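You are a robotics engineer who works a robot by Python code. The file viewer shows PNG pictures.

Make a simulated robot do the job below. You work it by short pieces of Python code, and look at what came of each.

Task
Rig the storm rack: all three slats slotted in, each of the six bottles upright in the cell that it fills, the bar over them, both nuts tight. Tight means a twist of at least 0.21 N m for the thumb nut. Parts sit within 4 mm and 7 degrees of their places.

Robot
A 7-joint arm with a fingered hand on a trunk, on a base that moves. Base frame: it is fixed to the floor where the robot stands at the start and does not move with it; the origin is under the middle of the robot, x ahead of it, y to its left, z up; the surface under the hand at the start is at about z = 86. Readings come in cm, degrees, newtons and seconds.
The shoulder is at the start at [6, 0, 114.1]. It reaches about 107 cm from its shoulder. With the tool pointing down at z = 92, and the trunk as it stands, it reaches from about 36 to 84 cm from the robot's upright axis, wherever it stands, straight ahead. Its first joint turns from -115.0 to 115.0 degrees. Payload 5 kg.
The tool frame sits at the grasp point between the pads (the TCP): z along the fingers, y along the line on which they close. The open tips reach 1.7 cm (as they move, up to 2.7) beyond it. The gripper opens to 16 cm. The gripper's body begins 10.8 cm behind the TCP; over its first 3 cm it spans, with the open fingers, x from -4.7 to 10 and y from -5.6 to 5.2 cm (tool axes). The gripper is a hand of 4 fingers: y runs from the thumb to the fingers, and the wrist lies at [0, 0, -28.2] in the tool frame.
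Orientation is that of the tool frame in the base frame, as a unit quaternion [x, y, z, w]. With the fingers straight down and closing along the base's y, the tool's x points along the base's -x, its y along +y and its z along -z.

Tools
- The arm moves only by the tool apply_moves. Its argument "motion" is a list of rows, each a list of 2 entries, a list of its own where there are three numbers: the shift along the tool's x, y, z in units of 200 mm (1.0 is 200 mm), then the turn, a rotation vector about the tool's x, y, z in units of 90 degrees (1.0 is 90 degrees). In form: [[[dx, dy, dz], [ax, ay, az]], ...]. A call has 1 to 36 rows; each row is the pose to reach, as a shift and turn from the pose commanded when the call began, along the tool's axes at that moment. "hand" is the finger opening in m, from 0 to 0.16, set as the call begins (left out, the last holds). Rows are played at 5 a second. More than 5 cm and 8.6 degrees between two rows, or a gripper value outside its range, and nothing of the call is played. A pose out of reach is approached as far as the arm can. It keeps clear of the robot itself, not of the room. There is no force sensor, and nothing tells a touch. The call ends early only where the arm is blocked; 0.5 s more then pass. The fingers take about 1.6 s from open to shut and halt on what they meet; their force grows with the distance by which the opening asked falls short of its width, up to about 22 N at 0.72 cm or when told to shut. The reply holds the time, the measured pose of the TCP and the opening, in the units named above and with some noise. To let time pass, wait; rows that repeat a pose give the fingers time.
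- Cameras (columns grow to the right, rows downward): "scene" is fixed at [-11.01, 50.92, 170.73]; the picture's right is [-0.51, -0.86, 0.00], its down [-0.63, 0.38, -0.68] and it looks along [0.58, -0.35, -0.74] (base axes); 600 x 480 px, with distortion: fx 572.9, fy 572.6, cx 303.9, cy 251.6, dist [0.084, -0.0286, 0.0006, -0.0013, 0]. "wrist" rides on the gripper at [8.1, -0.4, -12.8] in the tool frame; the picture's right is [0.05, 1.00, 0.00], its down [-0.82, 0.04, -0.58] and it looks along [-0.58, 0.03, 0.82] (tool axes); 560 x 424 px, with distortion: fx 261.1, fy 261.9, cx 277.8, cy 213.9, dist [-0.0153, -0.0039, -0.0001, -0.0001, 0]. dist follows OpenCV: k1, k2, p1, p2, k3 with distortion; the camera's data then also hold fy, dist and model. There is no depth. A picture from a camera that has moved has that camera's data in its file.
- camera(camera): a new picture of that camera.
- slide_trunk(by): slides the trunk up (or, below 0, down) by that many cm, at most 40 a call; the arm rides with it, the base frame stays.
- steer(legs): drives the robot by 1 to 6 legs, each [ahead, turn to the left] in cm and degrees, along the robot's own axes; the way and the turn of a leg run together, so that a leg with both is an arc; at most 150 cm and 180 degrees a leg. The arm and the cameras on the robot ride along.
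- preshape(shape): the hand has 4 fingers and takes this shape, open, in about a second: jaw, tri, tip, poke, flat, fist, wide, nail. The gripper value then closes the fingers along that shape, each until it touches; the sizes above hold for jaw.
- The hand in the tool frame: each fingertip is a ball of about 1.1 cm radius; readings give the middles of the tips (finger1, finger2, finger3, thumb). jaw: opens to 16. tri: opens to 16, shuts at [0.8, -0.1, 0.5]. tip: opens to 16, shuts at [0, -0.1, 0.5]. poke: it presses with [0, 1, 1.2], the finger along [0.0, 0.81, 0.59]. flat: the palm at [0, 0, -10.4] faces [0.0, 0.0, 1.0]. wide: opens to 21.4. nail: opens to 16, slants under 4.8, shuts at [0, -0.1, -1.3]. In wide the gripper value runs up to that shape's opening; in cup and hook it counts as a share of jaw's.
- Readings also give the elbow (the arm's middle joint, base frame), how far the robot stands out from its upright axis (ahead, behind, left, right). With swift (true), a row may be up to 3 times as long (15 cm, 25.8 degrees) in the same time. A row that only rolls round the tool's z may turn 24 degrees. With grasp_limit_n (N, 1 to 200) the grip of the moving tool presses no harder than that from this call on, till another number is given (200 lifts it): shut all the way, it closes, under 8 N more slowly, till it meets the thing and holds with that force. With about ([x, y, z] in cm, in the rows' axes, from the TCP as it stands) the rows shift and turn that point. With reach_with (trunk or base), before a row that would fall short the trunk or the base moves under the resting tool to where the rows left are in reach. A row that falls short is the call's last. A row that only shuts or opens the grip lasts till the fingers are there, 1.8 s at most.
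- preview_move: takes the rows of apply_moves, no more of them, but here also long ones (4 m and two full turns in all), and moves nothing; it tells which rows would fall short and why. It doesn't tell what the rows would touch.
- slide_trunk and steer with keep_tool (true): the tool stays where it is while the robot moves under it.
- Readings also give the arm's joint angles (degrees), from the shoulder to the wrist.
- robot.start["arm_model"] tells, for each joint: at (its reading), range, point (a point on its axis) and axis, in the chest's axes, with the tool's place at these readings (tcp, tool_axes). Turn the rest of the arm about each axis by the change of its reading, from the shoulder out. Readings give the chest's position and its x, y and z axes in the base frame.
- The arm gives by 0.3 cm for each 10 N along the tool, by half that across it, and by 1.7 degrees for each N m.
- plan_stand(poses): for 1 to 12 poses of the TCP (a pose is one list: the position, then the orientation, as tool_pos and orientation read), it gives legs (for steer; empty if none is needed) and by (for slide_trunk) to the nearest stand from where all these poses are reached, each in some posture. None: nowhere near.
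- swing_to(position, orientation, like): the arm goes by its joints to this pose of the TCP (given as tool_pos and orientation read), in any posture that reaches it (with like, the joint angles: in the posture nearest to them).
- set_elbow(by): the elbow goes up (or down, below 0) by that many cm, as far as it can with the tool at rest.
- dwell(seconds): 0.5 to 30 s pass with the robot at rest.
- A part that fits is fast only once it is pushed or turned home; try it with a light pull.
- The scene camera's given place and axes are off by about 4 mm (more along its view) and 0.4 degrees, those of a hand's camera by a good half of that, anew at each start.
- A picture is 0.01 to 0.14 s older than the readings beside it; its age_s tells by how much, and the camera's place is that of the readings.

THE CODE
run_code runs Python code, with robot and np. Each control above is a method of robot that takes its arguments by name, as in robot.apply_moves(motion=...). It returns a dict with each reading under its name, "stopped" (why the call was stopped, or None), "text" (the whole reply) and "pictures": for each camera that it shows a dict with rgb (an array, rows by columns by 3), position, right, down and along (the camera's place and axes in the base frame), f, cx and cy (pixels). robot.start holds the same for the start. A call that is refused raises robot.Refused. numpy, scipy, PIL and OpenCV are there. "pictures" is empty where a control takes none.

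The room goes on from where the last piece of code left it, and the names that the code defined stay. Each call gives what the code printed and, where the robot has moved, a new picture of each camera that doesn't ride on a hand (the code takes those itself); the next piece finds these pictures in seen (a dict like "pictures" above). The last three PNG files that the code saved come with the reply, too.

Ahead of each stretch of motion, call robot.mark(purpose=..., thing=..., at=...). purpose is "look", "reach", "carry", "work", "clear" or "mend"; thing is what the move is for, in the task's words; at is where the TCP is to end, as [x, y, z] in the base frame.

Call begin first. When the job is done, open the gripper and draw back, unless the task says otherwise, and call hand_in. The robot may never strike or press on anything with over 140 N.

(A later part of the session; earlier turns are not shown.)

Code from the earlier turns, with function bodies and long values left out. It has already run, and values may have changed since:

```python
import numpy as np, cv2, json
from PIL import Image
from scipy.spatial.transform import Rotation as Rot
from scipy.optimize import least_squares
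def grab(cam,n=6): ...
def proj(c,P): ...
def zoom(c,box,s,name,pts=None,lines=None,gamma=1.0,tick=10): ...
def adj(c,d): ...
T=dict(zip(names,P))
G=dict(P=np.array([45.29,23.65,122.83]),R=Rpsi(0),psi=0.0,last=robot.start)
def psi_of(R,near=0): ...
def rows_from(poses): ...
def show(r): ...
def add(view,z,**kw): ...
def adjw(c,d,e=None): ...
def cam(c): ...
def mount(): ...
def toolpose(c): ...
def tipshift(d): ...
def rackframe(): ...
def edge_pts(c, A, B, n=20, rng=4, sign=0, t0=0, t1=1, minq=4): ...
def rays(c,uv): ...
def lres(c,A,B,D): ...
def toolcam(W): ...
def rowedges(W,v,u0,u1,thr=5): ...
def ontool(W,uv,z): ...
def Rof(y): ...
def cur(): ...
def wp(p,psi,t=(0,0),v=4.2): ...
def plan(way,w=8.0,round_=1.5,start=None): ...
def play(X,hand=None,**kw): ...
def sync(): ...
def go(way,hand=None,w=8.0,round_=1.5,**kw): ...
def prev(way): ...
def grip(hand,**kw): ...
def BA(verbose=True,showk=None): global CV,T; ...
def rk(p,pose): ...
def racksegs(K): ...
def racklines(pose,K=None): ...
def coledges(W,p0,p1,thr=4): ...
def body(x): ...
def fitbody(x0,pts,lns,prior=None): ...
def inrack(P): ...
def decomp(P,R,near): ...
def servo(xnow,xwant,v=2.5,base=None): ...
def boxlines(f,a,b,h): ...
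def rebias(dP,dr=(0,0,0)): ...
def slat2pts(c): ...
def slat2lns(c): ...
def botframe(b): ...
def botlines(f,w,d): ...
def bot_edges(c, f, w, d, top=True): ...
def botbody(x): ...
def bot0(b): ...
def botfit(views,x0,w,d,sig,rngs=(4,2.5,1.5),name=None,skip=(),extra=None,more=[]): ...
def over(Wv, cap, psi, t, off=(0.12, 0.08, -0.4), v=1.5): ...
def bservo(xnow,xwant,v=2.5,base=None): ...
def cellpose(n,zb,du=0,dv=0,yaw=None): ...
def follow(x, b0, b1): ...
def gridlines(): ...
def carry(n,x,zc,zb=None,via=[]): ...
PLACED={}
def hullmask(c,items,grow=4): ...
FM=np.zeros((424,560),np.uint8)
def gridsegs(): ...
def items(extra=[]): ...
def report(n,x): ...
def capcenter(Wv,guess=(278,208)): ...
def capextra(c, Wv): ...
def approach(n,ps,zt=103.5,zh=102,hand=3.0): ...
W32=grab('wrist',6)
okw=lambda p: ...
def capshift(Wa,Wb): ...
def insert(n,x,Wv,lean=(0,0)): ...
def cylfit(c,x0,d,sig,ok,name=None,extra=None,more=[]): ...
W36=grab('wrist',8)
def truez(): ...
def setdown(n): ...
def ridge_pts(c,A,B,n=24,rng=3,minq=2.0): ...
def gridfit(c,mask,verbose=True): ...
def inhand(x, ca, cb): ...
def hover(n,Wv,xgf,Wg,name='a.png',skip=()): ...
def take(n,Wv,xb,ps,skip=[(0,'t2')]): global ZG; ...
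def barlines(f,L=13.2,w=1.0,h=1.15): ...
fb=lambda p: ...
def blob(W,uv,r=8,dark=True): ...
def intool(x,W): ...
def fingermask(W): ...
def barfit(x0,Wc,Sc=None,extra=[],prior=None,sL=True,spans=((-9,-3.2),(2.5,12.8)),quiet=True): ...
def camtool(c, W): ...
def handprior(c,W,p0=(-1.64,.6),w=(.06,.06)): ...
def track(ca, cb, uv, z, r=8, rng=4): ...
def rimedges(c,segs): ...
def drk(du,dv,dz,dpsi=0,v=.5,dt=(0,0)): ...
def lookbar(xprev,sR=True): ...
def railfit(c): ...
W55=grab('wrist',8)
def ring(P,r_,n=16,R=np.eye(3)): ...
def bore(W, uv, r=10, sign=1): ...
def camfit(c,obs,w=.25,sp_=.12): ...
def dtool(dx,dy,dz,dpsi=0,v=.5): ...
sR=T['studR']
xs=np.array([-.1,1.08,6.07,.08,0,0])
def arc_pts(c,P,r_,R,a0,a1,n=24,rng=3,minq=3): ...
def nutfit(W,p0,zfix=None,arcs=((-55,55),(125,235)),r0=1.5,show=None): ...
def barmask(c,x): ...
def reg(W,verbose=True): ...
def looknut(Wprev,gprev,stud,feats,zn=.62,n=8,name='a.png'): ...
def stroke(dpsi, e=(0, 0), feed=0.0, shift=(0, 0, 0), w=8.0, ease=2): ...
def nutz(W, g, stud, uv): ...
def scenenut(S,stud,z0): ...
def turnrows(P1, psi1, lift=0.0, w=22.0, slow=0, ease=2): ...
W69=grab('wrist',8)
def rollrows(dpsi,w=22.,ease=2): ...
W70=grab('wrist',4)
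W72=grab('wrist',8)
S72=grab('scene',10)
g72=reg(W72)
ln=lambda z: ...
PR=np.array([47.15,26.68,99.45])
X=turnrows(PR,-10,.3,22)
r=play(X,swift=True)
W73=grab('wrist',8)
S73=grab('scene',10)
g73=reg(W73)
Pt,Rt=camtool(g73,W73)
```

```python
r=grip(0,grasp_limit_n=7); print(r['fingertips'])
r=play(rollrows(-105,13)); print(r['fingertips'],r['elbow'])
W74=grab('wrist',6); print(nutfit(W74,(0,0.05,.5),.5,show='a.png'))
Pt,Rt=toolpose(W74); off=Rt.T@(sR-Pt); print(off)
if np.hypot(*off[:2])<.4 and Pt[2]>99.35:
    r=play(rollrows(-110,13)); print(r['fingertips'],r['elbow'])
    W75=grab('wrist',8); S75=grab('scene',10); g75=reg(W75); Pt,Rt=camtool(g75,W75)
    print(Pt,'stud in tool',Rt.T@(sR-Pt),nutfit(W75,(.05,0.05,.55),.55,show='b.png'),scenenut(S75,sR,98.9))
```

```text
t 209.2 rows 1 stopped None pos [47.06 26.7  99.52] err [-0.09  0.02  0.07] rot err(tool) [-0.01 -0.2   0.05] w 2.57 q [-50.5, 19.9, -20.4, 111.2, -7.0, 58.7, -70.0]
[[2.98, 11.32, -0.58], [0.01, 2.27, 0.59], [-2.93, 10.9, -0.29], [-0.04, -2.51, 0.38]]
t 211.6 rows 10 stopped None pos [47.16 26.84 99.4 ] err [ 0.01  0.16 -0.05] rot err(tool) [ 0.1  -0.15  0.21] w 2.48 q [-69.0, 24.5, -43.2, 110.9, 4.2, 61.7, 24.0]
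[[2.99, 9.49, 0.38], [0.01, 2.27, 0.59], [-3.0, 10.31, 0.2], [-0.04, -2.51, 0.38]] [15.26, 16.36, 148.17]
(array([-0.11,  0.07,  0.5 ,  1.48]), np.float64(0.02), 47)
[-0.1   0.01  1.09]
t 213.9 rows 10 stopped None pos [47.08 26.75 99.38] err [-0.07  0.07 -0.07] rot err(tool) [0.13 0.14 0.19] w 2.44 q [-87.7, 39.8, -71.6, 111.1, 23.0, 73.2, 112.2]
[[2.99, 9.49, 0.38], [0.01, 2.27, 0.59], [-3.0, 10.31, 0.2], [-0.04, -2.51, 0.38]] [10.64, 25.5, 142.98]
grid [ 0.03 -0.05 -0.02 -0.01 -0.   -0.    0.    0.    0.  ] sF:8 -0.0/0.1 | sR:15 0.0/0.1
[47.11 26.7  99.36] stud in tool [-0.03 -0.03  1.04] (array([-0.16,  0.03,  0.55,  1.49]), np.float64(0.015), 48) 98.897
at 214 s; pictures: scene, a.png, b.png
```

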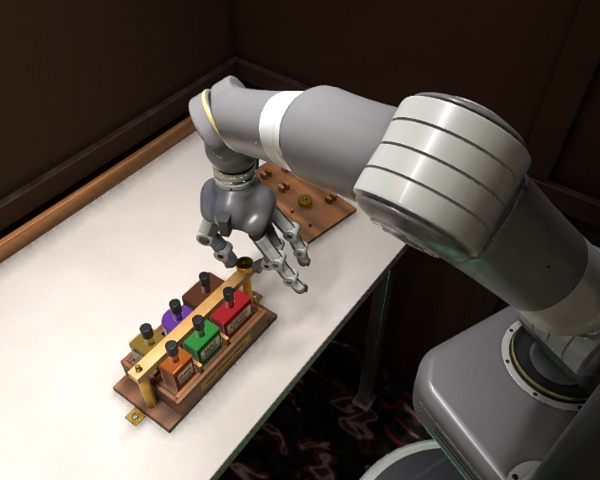

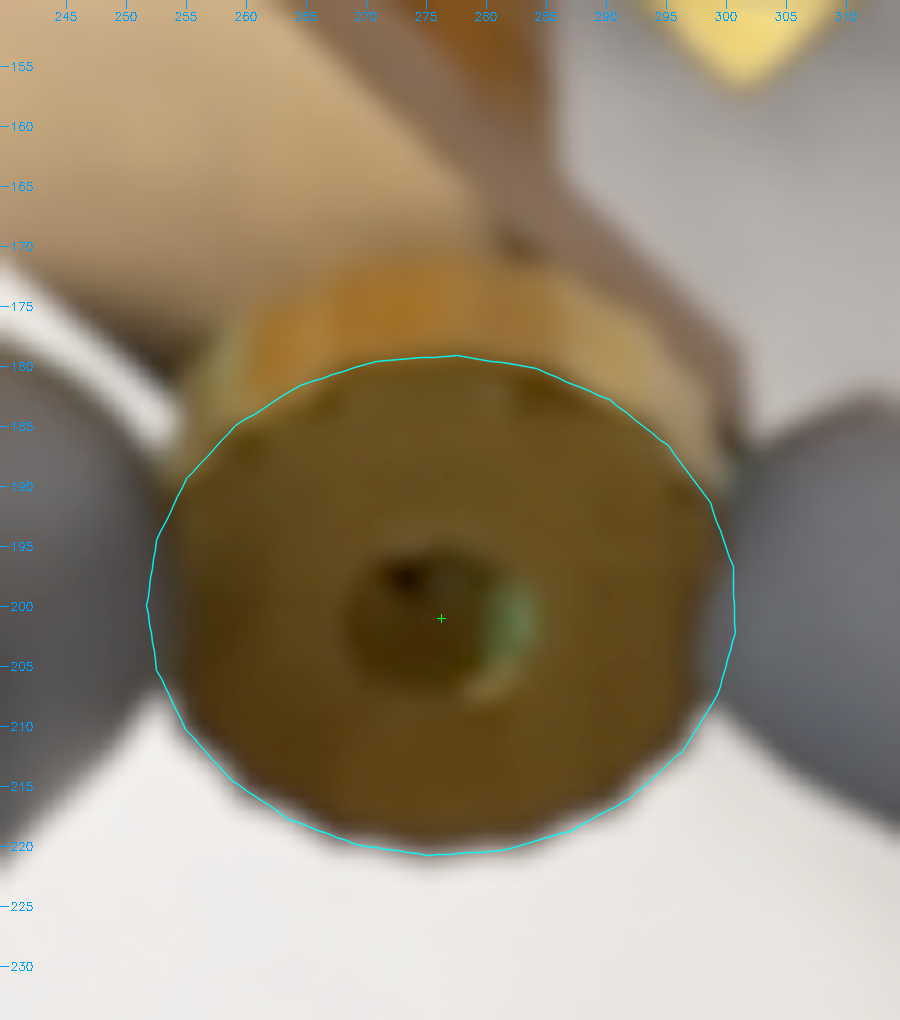

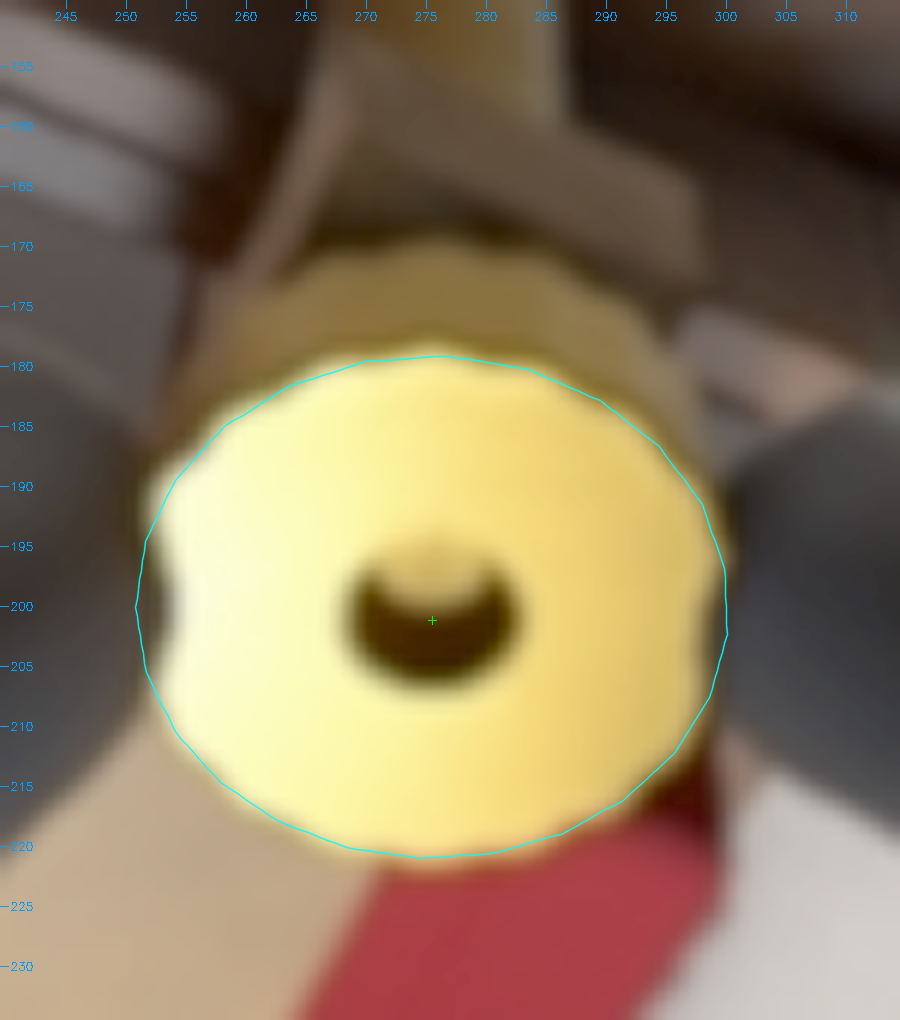

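```python
LOG=[]
def knurl(W,x,n=None):
    # phase of the knurl on the nut's outline (far arc), in degrees of the tool frame
    tc=toolcam(W); uv=np.concatenate([arc_pts(tc,x[:3],x[3],np.eye(3),a,b,60,2) for a,b in((-58,58),(125,235))]); D=rays(tc,uv)
    Q=tc['position']+D*((x[2]-tc['position'][2])/D[:,2])[:,None]; a=np.arctan2(Q[:,1]-x[1],Q[:,0]-x[0]); rr=np.hypot(*(Q[:,:2]-x[:2]).T)
    out={}
    for k in ([n] if n else range(12,25)):
        A=np.c_[np.ones(len(a)),np.cos(a),np.sin(a),np.cos(2*a),np.sin(2*a),np.cos(k*a),np.sin(k*a)]; co=np.linalg.lstsq(A,rr,rcond=None)[0]
        out[k]=(round(np.hypot(*co[-2:]),3),round(np.degrees(np.arctan2(co[-1],co[-2]))/k,1))
    return out
print(knurl(W75,np.array([-.16,.03,.55,1.49])))
def cycle(P,psi0,dpsi,stud,z0,lift=.25,F=7,w=13):
    X=turnrows(P,psi0,lift,22); X[:,2]=np.maximum(X[:,2],P[2])
    r=play(np.r_[[cur()],X],hand=4.2,swift=True)
    Wa=grab('wrist',6); Pt,Rt=toolpose(Wa); zn=Pt[2]-z0; xa=nutfit(Wa,(-.05,.05,zn),zn)[0]; print(' start',Rt.T@(stud-Pt),xa)
    if np.hypot(xa[0],xa[1]-.05)>.35: raise RuntimeError('off centre')
    r=play(np.r_[[cur()],rollrows(dpsi,w)],hand=0,grasp_limit_n=F)
    Wb=grab('wrist',8); Sb=grab('scene',10); Pt,Rt=toolpose(Wb); z=scenenut(Sb,stud,z0-.05); zn=Pt[2]-z; xb=nutfit(Wb,(-.05,.05,zn),zn)[0]
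    print(' end',Rt.T@(stud-Pt),xb,'nut top',z,r['fingertips'][1::2]); LOG.append((Wa,xa,Wb,xb,Sb,z)); return z,xb
PR=np.array([47.17,26.67,99.45])
z,xb_=cycle(PR,-10,-215,sR,98.9)
def pair(L,name):
    ims=[]
    for W in(L[0],L[2]): ims.append((255*(cv2.resize(W['rgb'][160:230,240:312],None,fx=8,fy=8,interpolation=cv2.INTER_CUBIC)/255.)**.7).astype(np.uint8))
    Image.fromarray(np.hstack(ims)).save(name)
pair(LOG[-1],'a.png'); print(knurl(*LOG[-1][:2]),knurl(*LOG[-1][2:4]))
```

```text
{12: (np.float64(0.003), np.float64(11.3)), 13: (np.float64(0.001), np.float64(-3.7)), 14: (np.float64(0.003), np.float64(8.6)), 15: (np.float64(0.002), np.float64(11.4)), 16: (np.float64(0.007), np.float64(-3.1)), 17: (np.float64(0.002), np.float64(-8.3)), 18: (np.float64(0.015), np.float64(-2.2)), 19: (np.float64(0.002), np.float64(-3.0)), 20: (np.float64(0.007), np.float64(-1.7)), 21: (np.float64(0.001), np.float64(-1.8)), 22: (np.float64(0.004), np.float64(6.8)), 23: (np.float64(0.0), np.float64(1.6)), 24: (np.float64(0.001), np.float64(7.0))}
t 217.8 rows 13 stopped None pos [47.04 26.75 99.41] err [-0.13  0.08 -0.04] rot err(tool) [-0.04 -0.09 -0.29] w 4.05 q [-49.3, 19.9, -19.1, 111.1, -7.3, 58.6, -70.2]
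 start [-0.07 -0.    1.1 ] [-0.03  0.04  0.51  1.46]
t 222.9 rows 19 stopped None pos [47.04 26.69 99.33] err [-0.13  0.02 -0.12] rot err(tool) [-0.27 -0.15 -0.35] w 2.32 q [-87.0, 39.5, -70.8, 110.9, 22.4, 73.2, 112.2]
 end [ 0.02 -0.09  1.02] [-0.09  0.03  0.49  1.48] nut top 98.84 [[0.0, 2.32, 0.65], [0.05, -2.46, 0.43]]
{12: (np.float64(0.007), np.float64(10.0)), 13: (np.float64(0.007), np.float64(9.7)), 14: (np.float64(0.006), np.float64(9.2)), 15: (np.float64(0.003), np.float64(11.2)), 16: (np.float64(0.008), np.float64(-7.9)), 17: (np.float64(0.004), np.float64(-2.6)), 18: (np.float64(0.014), np.float64(-6.9)), 19: (np.float64(0.002), np.float64(3.0)), 20: (np.float64(0.007), np.float64(-8.0)), 21: (np.float64(0.006), np.float64(6.2)), 22: (np.float64(0.003), np.float64(5.1)), 23: (np.float64(0.002), np.float64(-7.4)), 24: (np.float64(0.002), np.float64(-2.2))} {12: (np.float64(0.003), np.float64(5.6)), 13: (np.float64(0.002), np.float64(-8.6)), 14: (np.float64(0.001), np.float64(0.9)), 15: (np.float64(0.001), np.float64(9.6)), 16: (np.float64(0.008), np.float64(8.7)), 17: (np.float64(0.001), np.float64(-9.4)), 18: (np.float64(0.016), np.float64(7.5)), 19: (np.float64(0.002), np.float64(-5.0)), 20: (np.float64(0.008), np.float64(6.7)), 21: (np.float64(0.0), np.float64(-1.1)), 22: (np.float64(0.002), np.float64(-3.7)), 23: (np.float64(0.002), np.float64(2.9)), 24: (np.float64(0.001), np.float64(-3.7))}
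at 223 s; pictures: scene, a.png
```

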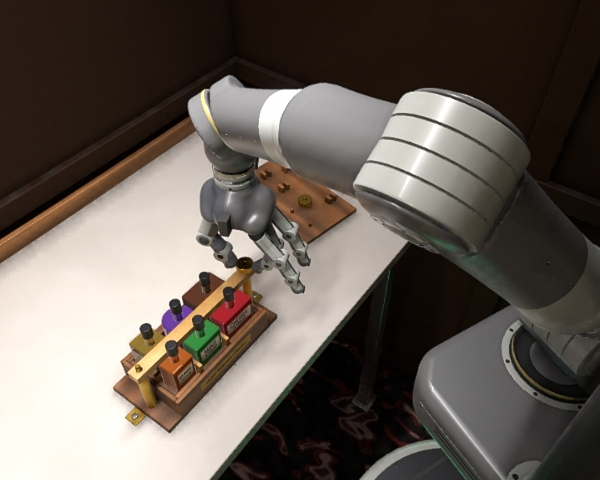

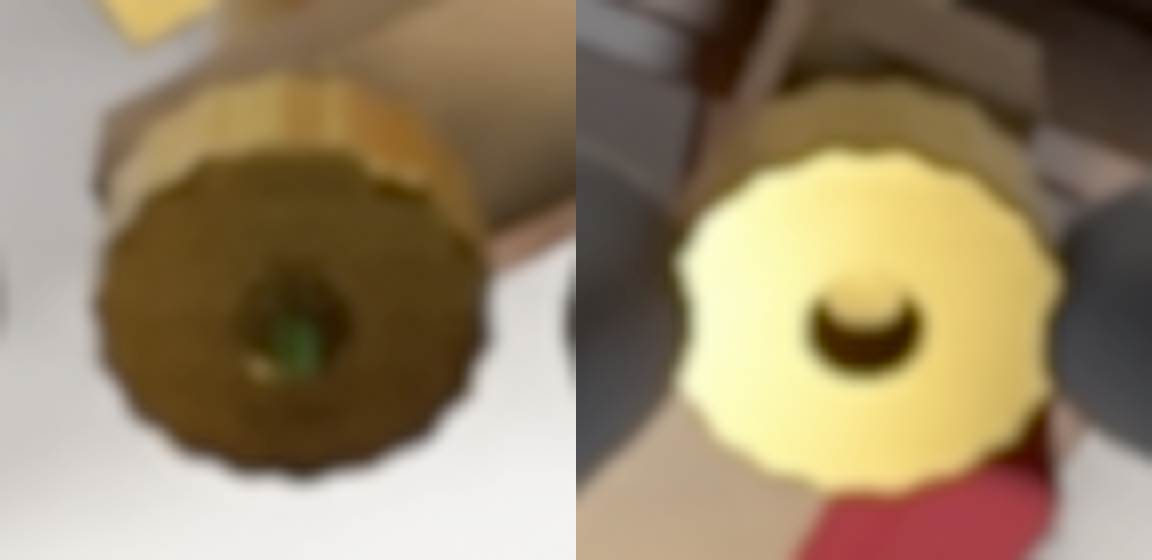

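```python
def relrot(Wa,Wb,verbose=True):
    # pose change of the camera between two nearly equal pictures, from static features (rack, table, floor)
    ga=reg(Wa,False); a=cv2.cvtColor(Wa['rgb'],cv2.COLOR_RGB2GRAY); b=cv2.cvtColor(Wb['rgb'],cv2.COLOR_RGB2GRAY)
    m=(cv2.dilate(FM,np.ones((25,25),np.uint8))==0).astype(np.uint8); cv2.circle(m,(276,195),42,0,-1); m[:,425:]=0
    p=cv2.goodFeaturesToTrack(a,200,.01,7,mask=m,blockSize=5)
    bb=np.clip(b*(a[m>0].mean()/b[m>0].mean()),0,255).astype(np.uint8)
    q,st,er=cv2.calcOpticalFlowPyrLK(a,bb,p,None,winSize=(13,13),maxLevel=1); p=p[st[:,0]>0,0].astype(float); q=q[st[:,0]>0,0].astype(float)
    D=rays(ga,p); ok=D[:,2]<-.3; p,q,D=p[ok],q[ok],D[ok]
    hit=lambda z:ga['position']+D*((z-ga['position'][2])/D[:,2])[:,None]
    Z_=np.zeros(len(p)); R_=np.array([inrack(P) for P in hit(86.05)]); Z_[R_[:,1]<16.1]=86.05
    R_=np.array([inrack(P) for P in hit(91.04)]); Z_[(abs(R_[:,0])<10.9)&(abs(R_[:,1])<6.5)]=91.04
    P=ga['position']+D*((Z_-ga['position'][2])/D[:,2])[:,None]
    s_=least_squares(lambda x:np.r_[x[:3]/.2,x[3:]/.6,((proj(adj(ga,x),P)-q)/.25).ravel()],np.zeros(6),loss='cauchy')
    gb=adj(ga,s_.x); Pa,Ra=camtool(ga,Wa); Pb,Rb=camtool(gb,Wa); dr=np.degrees(Rot.from_matrix(Ra.T@Rb).as_rotvec())
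    if verbose: print('n',len(p),'floor',(Z_==0).sum(),'med res px',np.median(abs(s_.fun[6:]))*.25,'shift(tool)',Ra.T@(Pb-Pa),'turn(tool)',dr)
    return dr
Wb=LOG[-1][2]
r=grip(4.2)
W76=grab('wrist',8); relrot(Wb,W76); Pt,Rt=toolpose(W76); x76=nutfit(W76,(-.05,.05,Pt[2]-98.84),Pt[2]-98.84)[0]; print(x76,knurl(W76,x76,18))
print('ref: closing',end=' '); relrot(W69,W70)
print([knurl(W,nutfit(W,(-.1,.05,.5),.5)[0],18) for W in(W73,W74,W75)])
```

```text
t 224.4 rows 1 stopped None pos [47.14 26.63 99.52] err [-0.03 -0.04  0.07] rot err(tool) [-0.24 -0.16 -0.07] w 4.0 q [-87.0, 39.5, -70.8, 110.8, 22.4, 73.2, 112.3]
n 23 floor 2 med res px 0.08776755144583603 shift(tool) [ 0.08  0.02 -0.03] turn(tool) [ 0.   -0.01  0.06]
[-0.28  0.01  0.68  1.49] {18: (np.float64(0.016), np.float64(7.3))}
ref: closing n 120 floor 7 med res px 0.1981473064495063 shift(tool) [0.01 0.04 0.04] turn(tool) [-0.02  0.02  0.26]
[{18: (np.float64(0.012), np.float64(1.9))}, {18: (np.float64(0.014), np.float64(-0.3))}, {18: (np.float64(0.015), np.float64(-2.2))}]
at 224 s; pictures: scene
```

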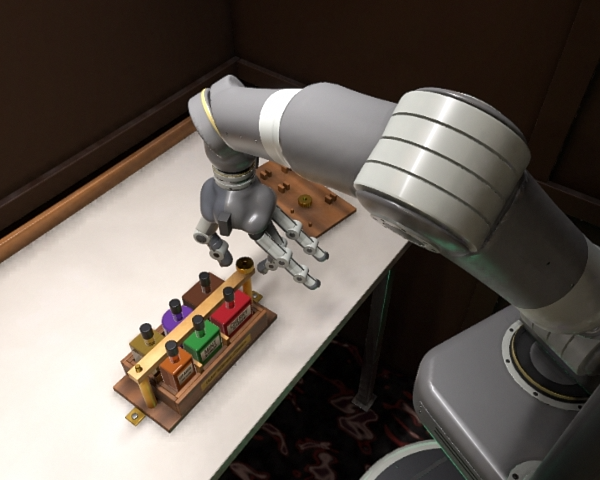

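```python
def cycle(P,psi0,dpsi,stud,z0,lift=.25,F=7,w=13,opened=False):
    X=turnrows(P,psi0,lift,22); X[:,2]=np.maximum(X[:,2],P[2])
    r=play(X if opened else np.r_[[cur()],X],hand=None if opened else 4.2,swift=True)
    Wa=grab('wrist',6); Pt,Rt=toolpose(Wa); zn=Pt[2]-z0; xa=nutfit(Wa,(-.05,.05,zn),zn)[0]; print(' start',Rt.T@(stud-Pt),xa)
    if np.hypot(xa[0],xa[1]-.05)>.38: raise RuntimeError('off centre')
    r=play(np.r_[[cur()],rollrows(dpsi,w)],hand=0,grasp_limit_n=F)
    Wb=grab('wrist',8); Sb=grab('scene',16); Pt,Rt=toolpose(Wb); z=scenenut(Sb,stud,z0-.05); zn=Pt[2]-z; xb=nutfit(Wb,(-.05,.05,zn),zn)[0]
    ka,kb=knurl(Wa,xa,18)[18],knurl(Wb,xb,18)[18]
    print(' end',Rt.T@(stud-Pt),xb,'nut top',z,r['fingertips'][1::2],'knurl',ka,kb,'slip mod 20:',round((ka[1]-kb[1])%20,1)); LOG.append((Wa,xa,Wb,xb,Sb,z)); return z,xb
PR=np.array([47.17,26.67,99.41])
z,xb_=cycle(PR,-10,-215,sR,98.83,opened=True); pair(LOG[-1],'a.png')
```

```text
t 227.2 rows 12 stopped None pos [47.15 26.7  99.53] err [-0.02  0.03  0.12] rot err(tool) [ 0.09 -0.16 -0.33] w 4.02 q [-49.5, 19.9, -19.3, 111.0, -7.5, 58.8, -70.0]
 start [0.04 0.04 1.22] [-0.09 -0.01  0.7   1.46]
t 232.2 rows 19 stopped None pos [47.06 26.83 99.5 ] err [-0.11  0.16  0.09] rot err(tool) [-0.32 -0.14  0.04] w 2.41 q [-86.9, 39.7, -70.6, 110.6, 22.5, 73.3, 112.5]
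 end [0.1  0.02 1.19] [-0.16  0.09  0.72  1.49] nut top 98.783 [[-0.06, 2.32, 0.59], [-0.01, -2.38, 0.38]] knurl (np.float64(0.016), np.float64(2.4)) (np.float64(0.015), np.float64(-1.5)) slip mod 20: 3.9
at 232 s; pictures: scene, a.png
```

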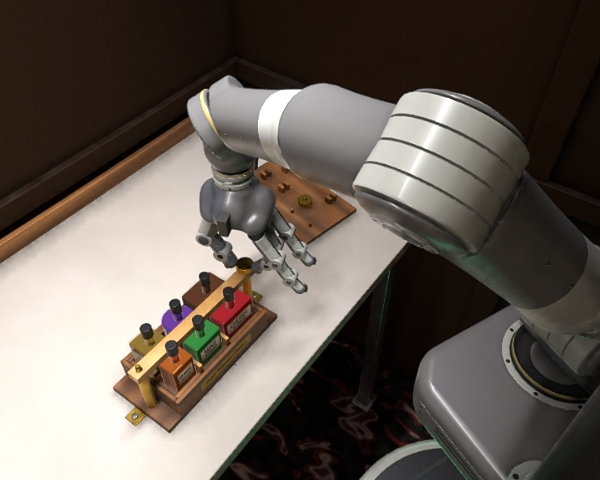

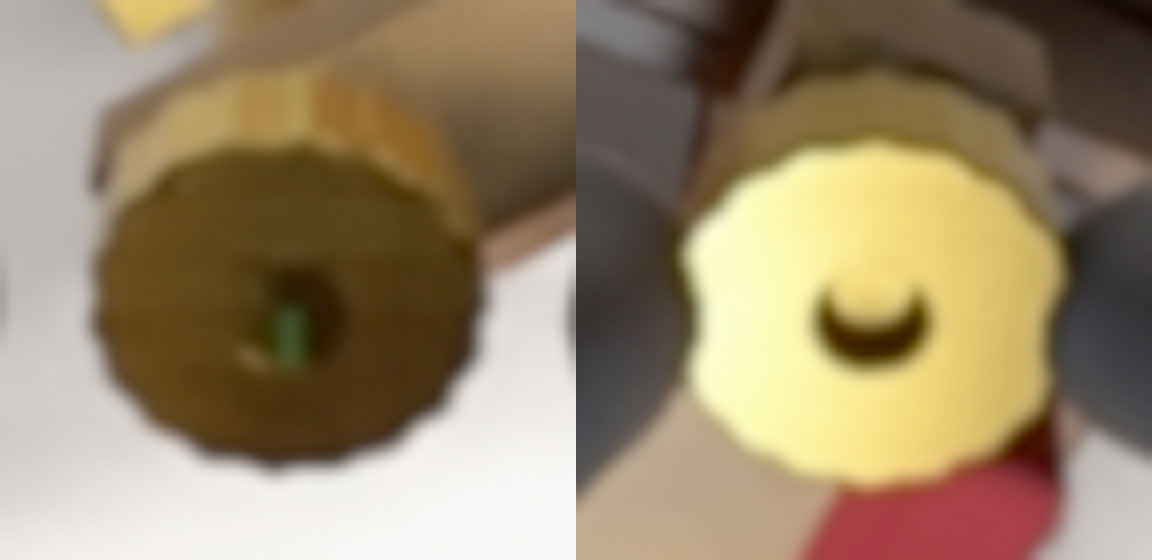

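```python
PR=np.array([47.17,26.67,99.37])
z,xb_=cycle(PR,-10,-215,sR,98.78); pair(LOG[-1],'a.png')
```

```text
t 236.1 rows 13 stopped None pos [47.1  26.7  99.38] err [-0.07  0.03  0.01] rot err(tool) [ 0.3  -0.29 -0.43] w 4.26 q [-50.4, 20.1, -20.2, 110.9, -7.3, 58.8, -70.2]
 start [-0.01  0.05  1.06] [-0.02 -0.06  0.6   1.46]
t 241.2 rows 19 stopped None pos [47.19 26.71 99.44] err [0.02 0.04 0.07] rot err(tool) [0.18 0.16 0.22] w 2.7 q [-87.2, 39.1, -70.6, 111.2, 22.6, 72.2, 113.1]
 end [-0.08  0.03  1.12] [-0.19  0.03  0.72  1.49] nut top 98.713 [[-0.02, 2.33, 0.58], [-0.08, -2.53, 0.23]] knurl (np.float64(0.015), np.float64(-5.3)) (np.float64(0.014), np.float64(5.5)) slip mod 20: 9.2
at 241 s; pictures: scene, a.png
```

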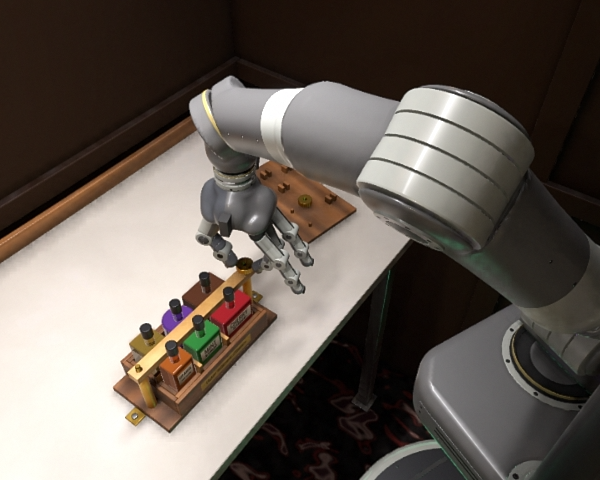

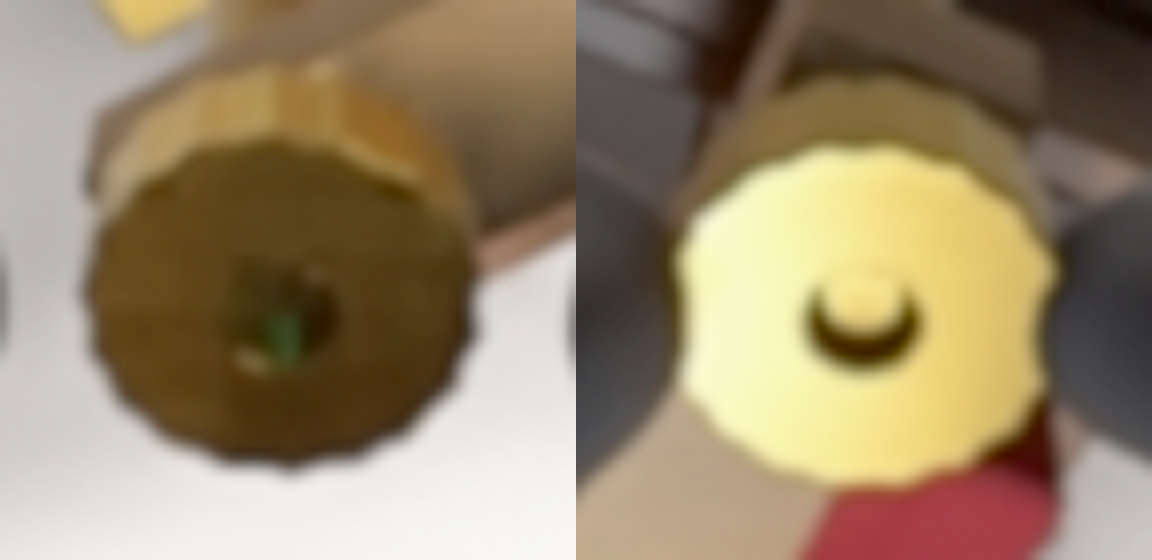

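```python
Wb=LOG[-1][2]
r=grip(4.2)
W77=grab('wrist',8); relrot(Wb,W77); Pt,Rt=toolpose(W77); x77=nutfit(W77,(-.05,.05,Pt[2]-98.71),Pt[2]-98.71)[0]; print(x77,knurl(W77,x77,18))
S77=grab('scene',20); print(scenenut(S77,sR,98.7))
zoom(cam(S77),(225,248,265,288),22,'a.png',pts=[sR],tick=5,gamma=.7,lines=ring(np.r_[sR[:2],97.5],1.5))
zoom(W77,(235,140,320,235),10,'b.png',gamma=.6,tick=10)
```

```text
t 242.7 rows 1 stopped None pos [47.18 26.66 99.57] err [ 0.01 -0.01  0.2 ] rot err(tool) [ 0.09  0.11 -0.13] w 4.05 q [-87.1, 39.1, -70.5, 111.1, 22.4, 72.3, 112.9]
n 25 floor 3 med res px 0.14375176683498125 shift(tool) [ 0.06 -0.05 -0.05] turn(tool) [-0.03  0.05 -0.2 ]
[-0.31  0.06  0.86  1.5 ] {18: (np.float64(0.016), np.float64(5.7))}
98.713
at 243 s; pictures: scene, a.png, b.png
```

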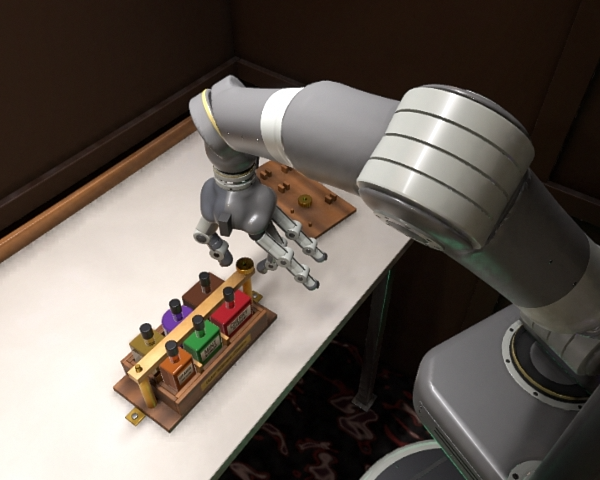

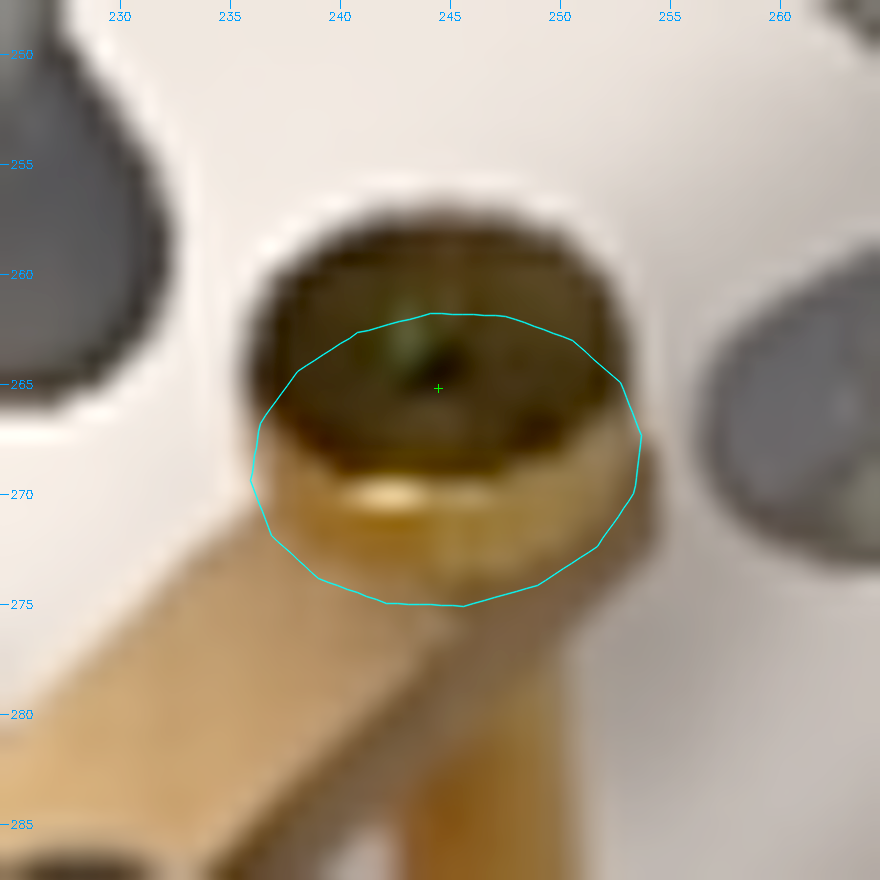

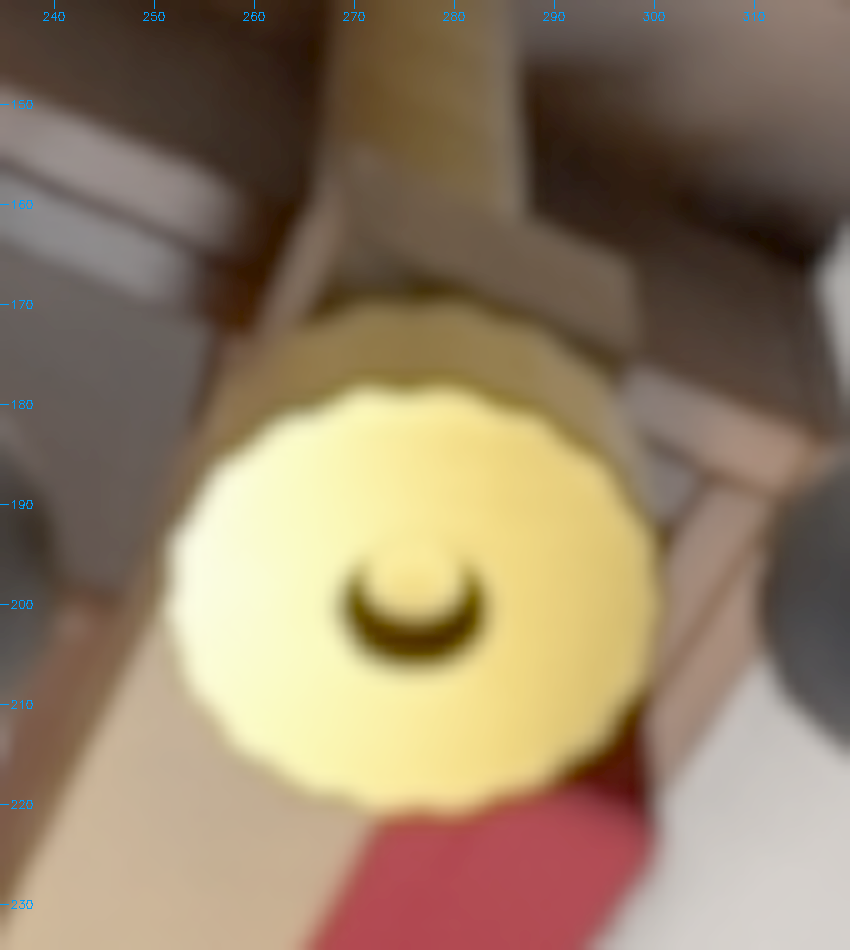

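```python
PR=np.array([47.17,26.68,99.33])
z,xb_=cycle(PR,-10,-215,sR,98.71,opened=True); pair(LOG[-1],'a.png')
```

```text
t 245.6 rows 12 stopped None pos [47.16 26.67 99.32] err [-0.01 -0.01 -0.01] rot err(tool) [ 0.1  -0.28 -0.19] w 4.06 q [-49.9, 19.9, -19.7, 111.2, -7.3, 58.5, -69.9]
 start [0.06 0.06 1.  ] [-0.03 -0.01  0.61  1.45]
t 250.7 rows 19 stopped None pos [47.06 26.82 99.45] err [-0.11  0.14  0.12] rot err(tool) [-0.01  0.14 -0.08] w 2.39 q [-87.4, 39.5, -70.9, 111.0, 22.6, 72.7, 112.7]
 end [0.09 0.01 1.14] [-0.12  0.05  0.77  1.48] nut top 98.678 [[0.0, 2.31, 0.62], [0.04, -2.49, 0.42]] knurl (np.float64(0.016), np.float64(0.6)) (np.float64(0.014), np.float64(-5.0)) slip mod 20: 5.6
at 251 s; pictures: scene, a.png
```

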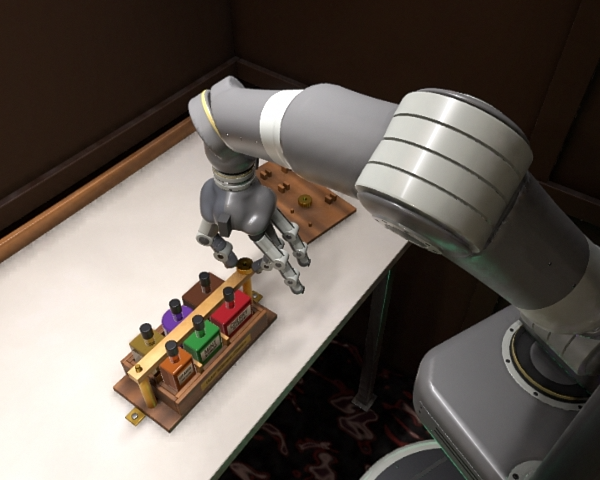

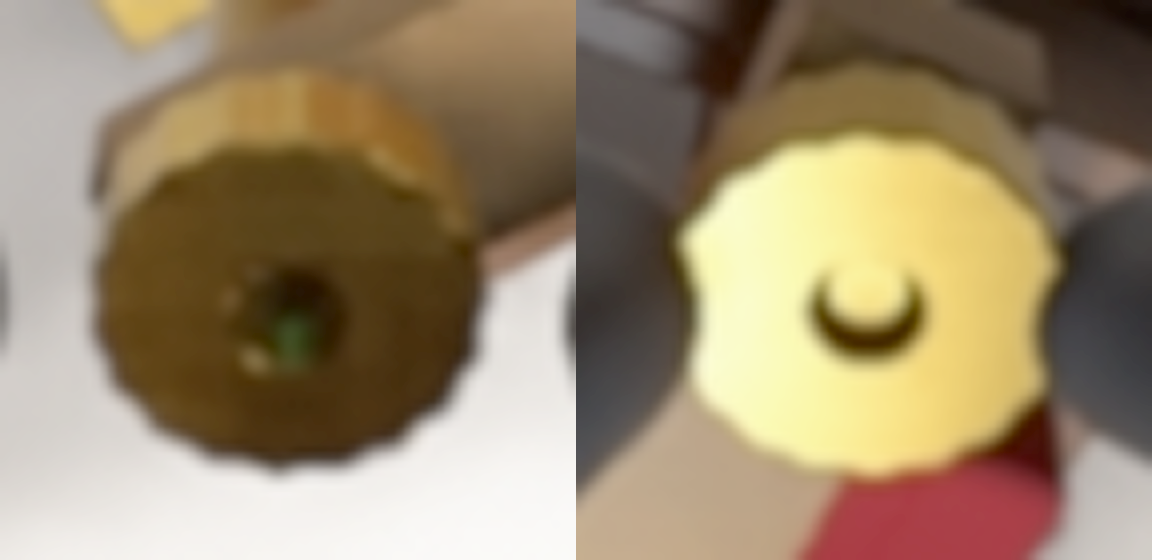

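```python
def crescent(W,x):
    tc=toolcam(W); uv=proj(tc,x[:3])[0]; e=coledges(W,(uv[0],uv[1]-5),(uv[0],uv[1]+11),8)
    dn=[q for q in e if q[1]<0]; up=[q for q in e if q[1]>0]
    a=min(dn,key=lambda q:q[1])[0][1]; b=max(up,key=lambda q:q[1])[0][1]
    # depth of the stud's top under the nut's top
    f=lambda d:proj(tc,x[:3]+[-.35,0,d[0]])[0][1]-a
    return round(a-uv[1],2),round(b-uv[1],2),least_squares(f,[.4]).x[0].round(3)
print(crescent(W75,np.array([-.16,.03,.55,1.49])))
for L in LOG: print(L[5],crescent(L[2],L[3]))
```

```text
(np.float64(-1.45), np.float64(5.57), np.float64(0.719))
98.84 (np.float64(-0.86), np.float64(5.72), np.float64(0.651))
98.783 (np.float64(-0.08), np.float64(5.68), np.float64(0.564))
98.713 (np.float64(0.62), np.float64(5.73), np.float64(0.48))
98.678 (np.float64(1.1), np.float64(5.79), np.float64(0.43))
at 251 s; pictures: none, as the robot has not moved
```

```python
c0=cur(); y=wp((47.15,26.66,98.68),-213,(0,0),.4)
r=play(np.r_[[c0],plan([y],round_=1)],hand=3.8)
W78=grab('wrist',8); Pt,Rt=toolpose(W78); zn=Pt[2]-98.68; x78=nutfit(W78,(-.05,.05,zn),zn,show='a.png')[0]; print(Rt.T@(sR-Pt),x78,knurl(W78,x78,18))
g78=reg(W78); Pt,Rt=camtool(g78,W78); print(Pt,Rt.T@(sR-Pt))
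S78=grab('scene',10); zoom(cam(S78),(210,230,285,295),13,'b.png',pts=[sR],tick=5,gamma=.7)
```

```text
t 252.7 rows 4 stopped None pos [47.09 26.69 98.68] err [-0.06  0.03 -0.  ] rot err(tool) [-0.1   0.23 -0.25] w 3.64 q [-85.5, 37.4, -67.3, 111.5, 21.2, 69.6, 103.4]
[-0.01 -0.06  0.36] [-0.12 -0.03 -0.    1.48] {18: (np.float64(0.017), np.float64(5.7))}
grid [ 0.04 -0.04 -0.01 -0.01 -0.01 -0.01  0.   -0.    0.  ] sF:12 0.0/0.2 | sR:15 0.0/0.1 | A+:1 -0.1/0.0
[47.14 26.65 98.67] [-0.07 -0.07  0.35]
at 253 s; pictures: scene, a.png, b.png
```

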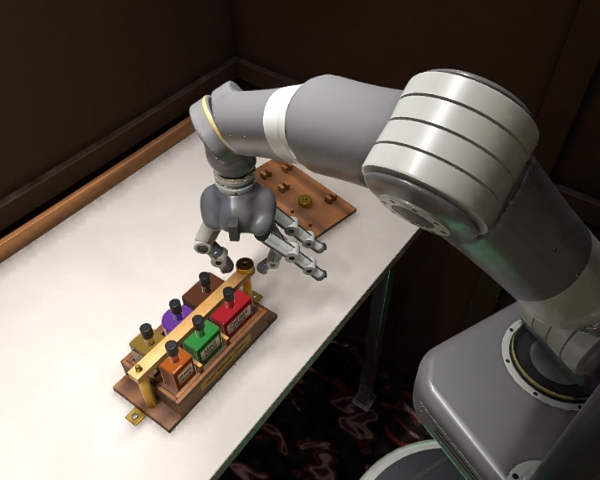

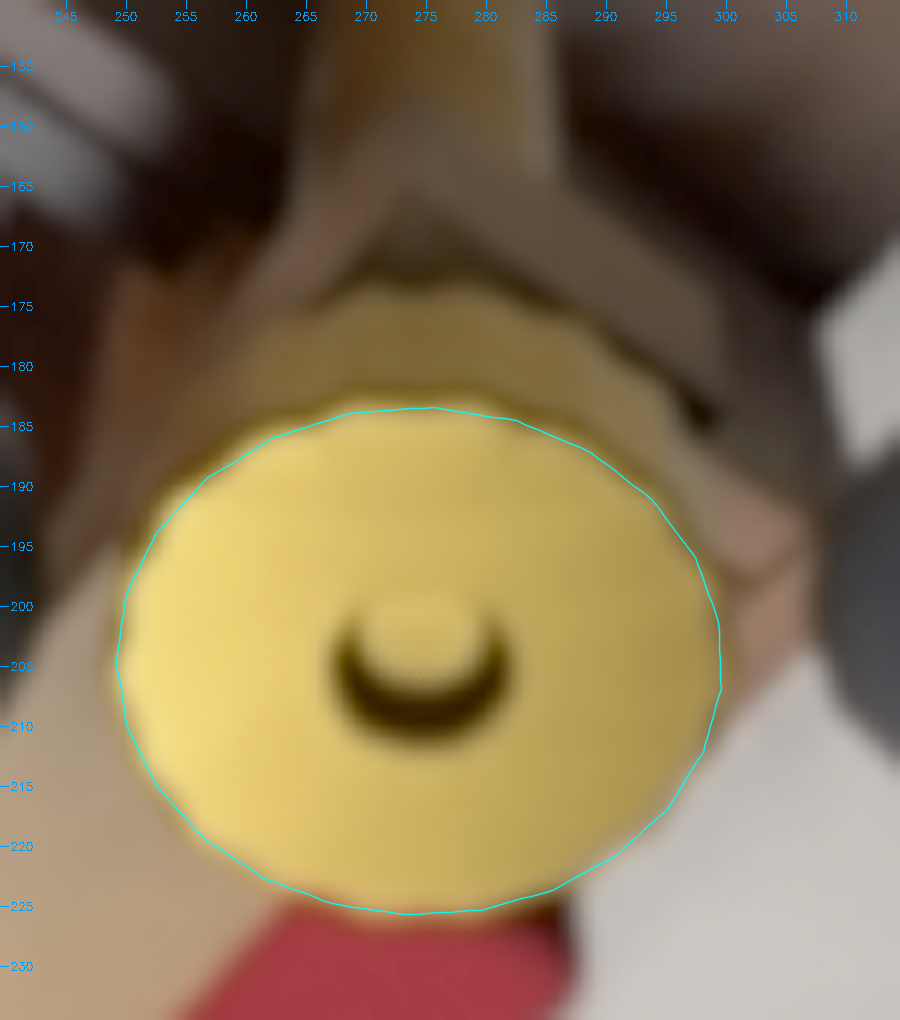

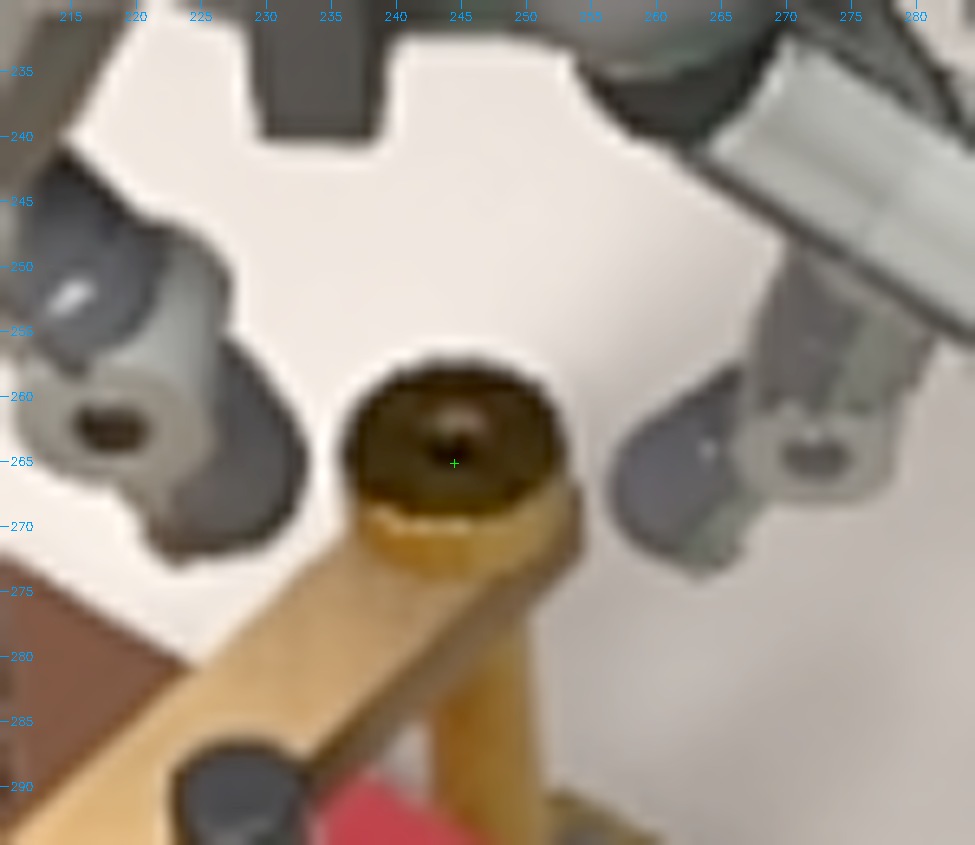

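```python
def state(stud,ztop,tag):
    W=grab('wrist',10); Pt,Rt=toolpose(W); zn=Pt[2]-ztop; x=nutfit(W,(-.05,0,zn),zn)[0]; g=reg(W,False); Pg,Rg=camtool(g,W)
    yaw=np.degrees(Rot.from_matrix(G['R'].T@Rg).as_rotvec())
    print(tag,'nut',x,'knurl',knurl(W,x,18)[18],'visual rot err',yaw,'stud',Rg.T@(stud-Pg)); return W
r=grip(0,grasp_limit_n=18); print(r['fingertips'][1::2])
W79=state(sR,98.68,'gripped')
r=play(rollrows(-15,5)); print(r['fingertips'][1::2])
W80=state(sR,98.68,'turned')
pair((W79,0,W80),'a.png')
```

```text
t 254.0 rows 1 stopped None pos [47.02 26.77 98.67] err [-0.13  0.11 -0.01] rot err(tool) [-0.07  0.19  0.07] w 2.53 q [-85.5, 37.5, -67.3, 111.5, 21.3, 69.6, 103.5]
[[-0.03, 2.18, 0.54], [0.01, -2.44, 0.39]]
gripped nut [-0.14 -0.05 -0.01  1.49] knurl (np.float64(0.017), np.float64(5.2)) visual rot err [-0.08  0.22  0.07] stud [-0.05 -0.1   0.3 ]
t 255.5 rows 5 stopped None pos [47.16 26.82 98.66] err [ 0.01  0.16 -0.02] rot err(tool) [ 0.05  0.11 -0.35] w 2.47 q [-87.3, 40.4, -70.8, 111.6, 24.1, 72.1, 114.6]
[[-0.03, 2.18, 0.54], [0.01, -2.44, 0.39]]
turned nut [-0.07 -0.01 -0.02  1.48] knurl (np.float64(0.015), np.float64(-6.9)) visual rot err [ 0.03  0.12 -0.35] stud [-0.01 -0.03  0.3 ]
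at 256 s; pictures: scene, a.png
```

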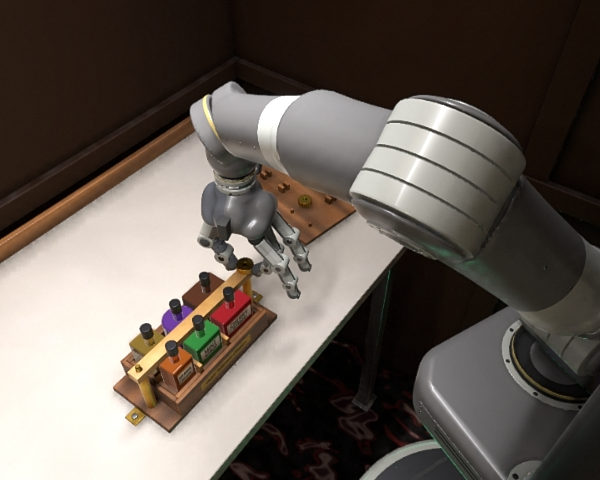

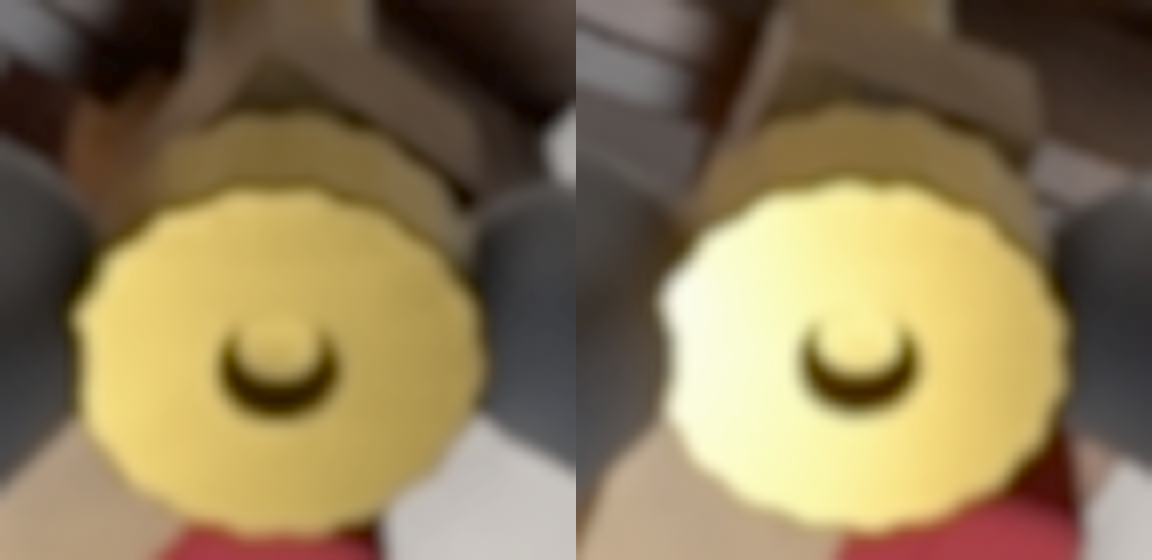

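```python
r=play(np.r_[[cur()],rollrows(-17,8)],hand=0,grasp_limit_n=200); print(r['fingertips'][1::2])
W81=state(sR,98.68,'turned')
robot.mark(purpose='clear',thing='first thumb nut',at=[47.15,26.66,103])
r=grip(3.8)
W82=state(sR,98.68,'open'); relrot(W81,W82)
pair((W81,0,W82),'a.png')
def tipshift(Wa,Wb):
    out=[]
    for box in((232,172,250,184),(303,176,322,190)):
        e=[]
        for W in(Wa,Wb):
            u=(box[0]+box[2])//2; e.append([q for q in coledges(W,(u,box[1]-3),(u,box[3]+3),3)])
        out.append(e)
    return out
print(tipshift(W79,W81))
```

```text
t 256.8 rows 5 stopped None pos [47.1  26.66 98.78] err [-0.05 -0.    0.1 ] rot err(tool) [-0.21  0.27 -0.54] w 2.45 q [-88.8, 44.3, -74.6, 111.3, 26.6, 76.0, 127.1]
[[0.01, 2.14, 0.55], [-0.02, -2.37, 0.48]]
turned nut [-0.22 -0.01  0.1   1.5 ] knurl (np.float64(0.015), np.float64(-10.0)) visual rot err [-0.22  0.28 -0.54] stud [-0.14 -0.08  0.42]
t 258.3 rows 1 stopped None pos [47.18 26.58 98.8 ] err [ 0.03 -0.08  0.12] rot err(tool) [-0.17  0.18 -0.06] w 3.79 q [-88.8, 44.3, -74.8, 111.3, 26.6, 76.1, 127.4]
open nut [-0.28 -0.03  0.12  1.49] knurl (np.float64(0.017), np.float64(-9.9)) visual rot err [-0.19  0.2  -0.06] stud [-0.23 -0.06  0.44]
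n 26 floor 0 med res px 0.11274945233029143 shift(tool) [ 0.12  0.   -0.09] turn(tool) [-0.03  0.01  0.42]
[[[([241.0, 177.3], 10), ([241.0, 181.02], -3)], [([241.0, 170.93], -14), ([241.0, 173.61], 11), ([241.0, 178.72], -11)]], [[([312.0, 174.11], 18), ([312.0, 182.51], -25)], [([312.0, 177.36], -13), ([312.0, 179.82], 9), ([312.0, 184.26], -10)]]]
at 258 s; pictures: scene, a.png
```

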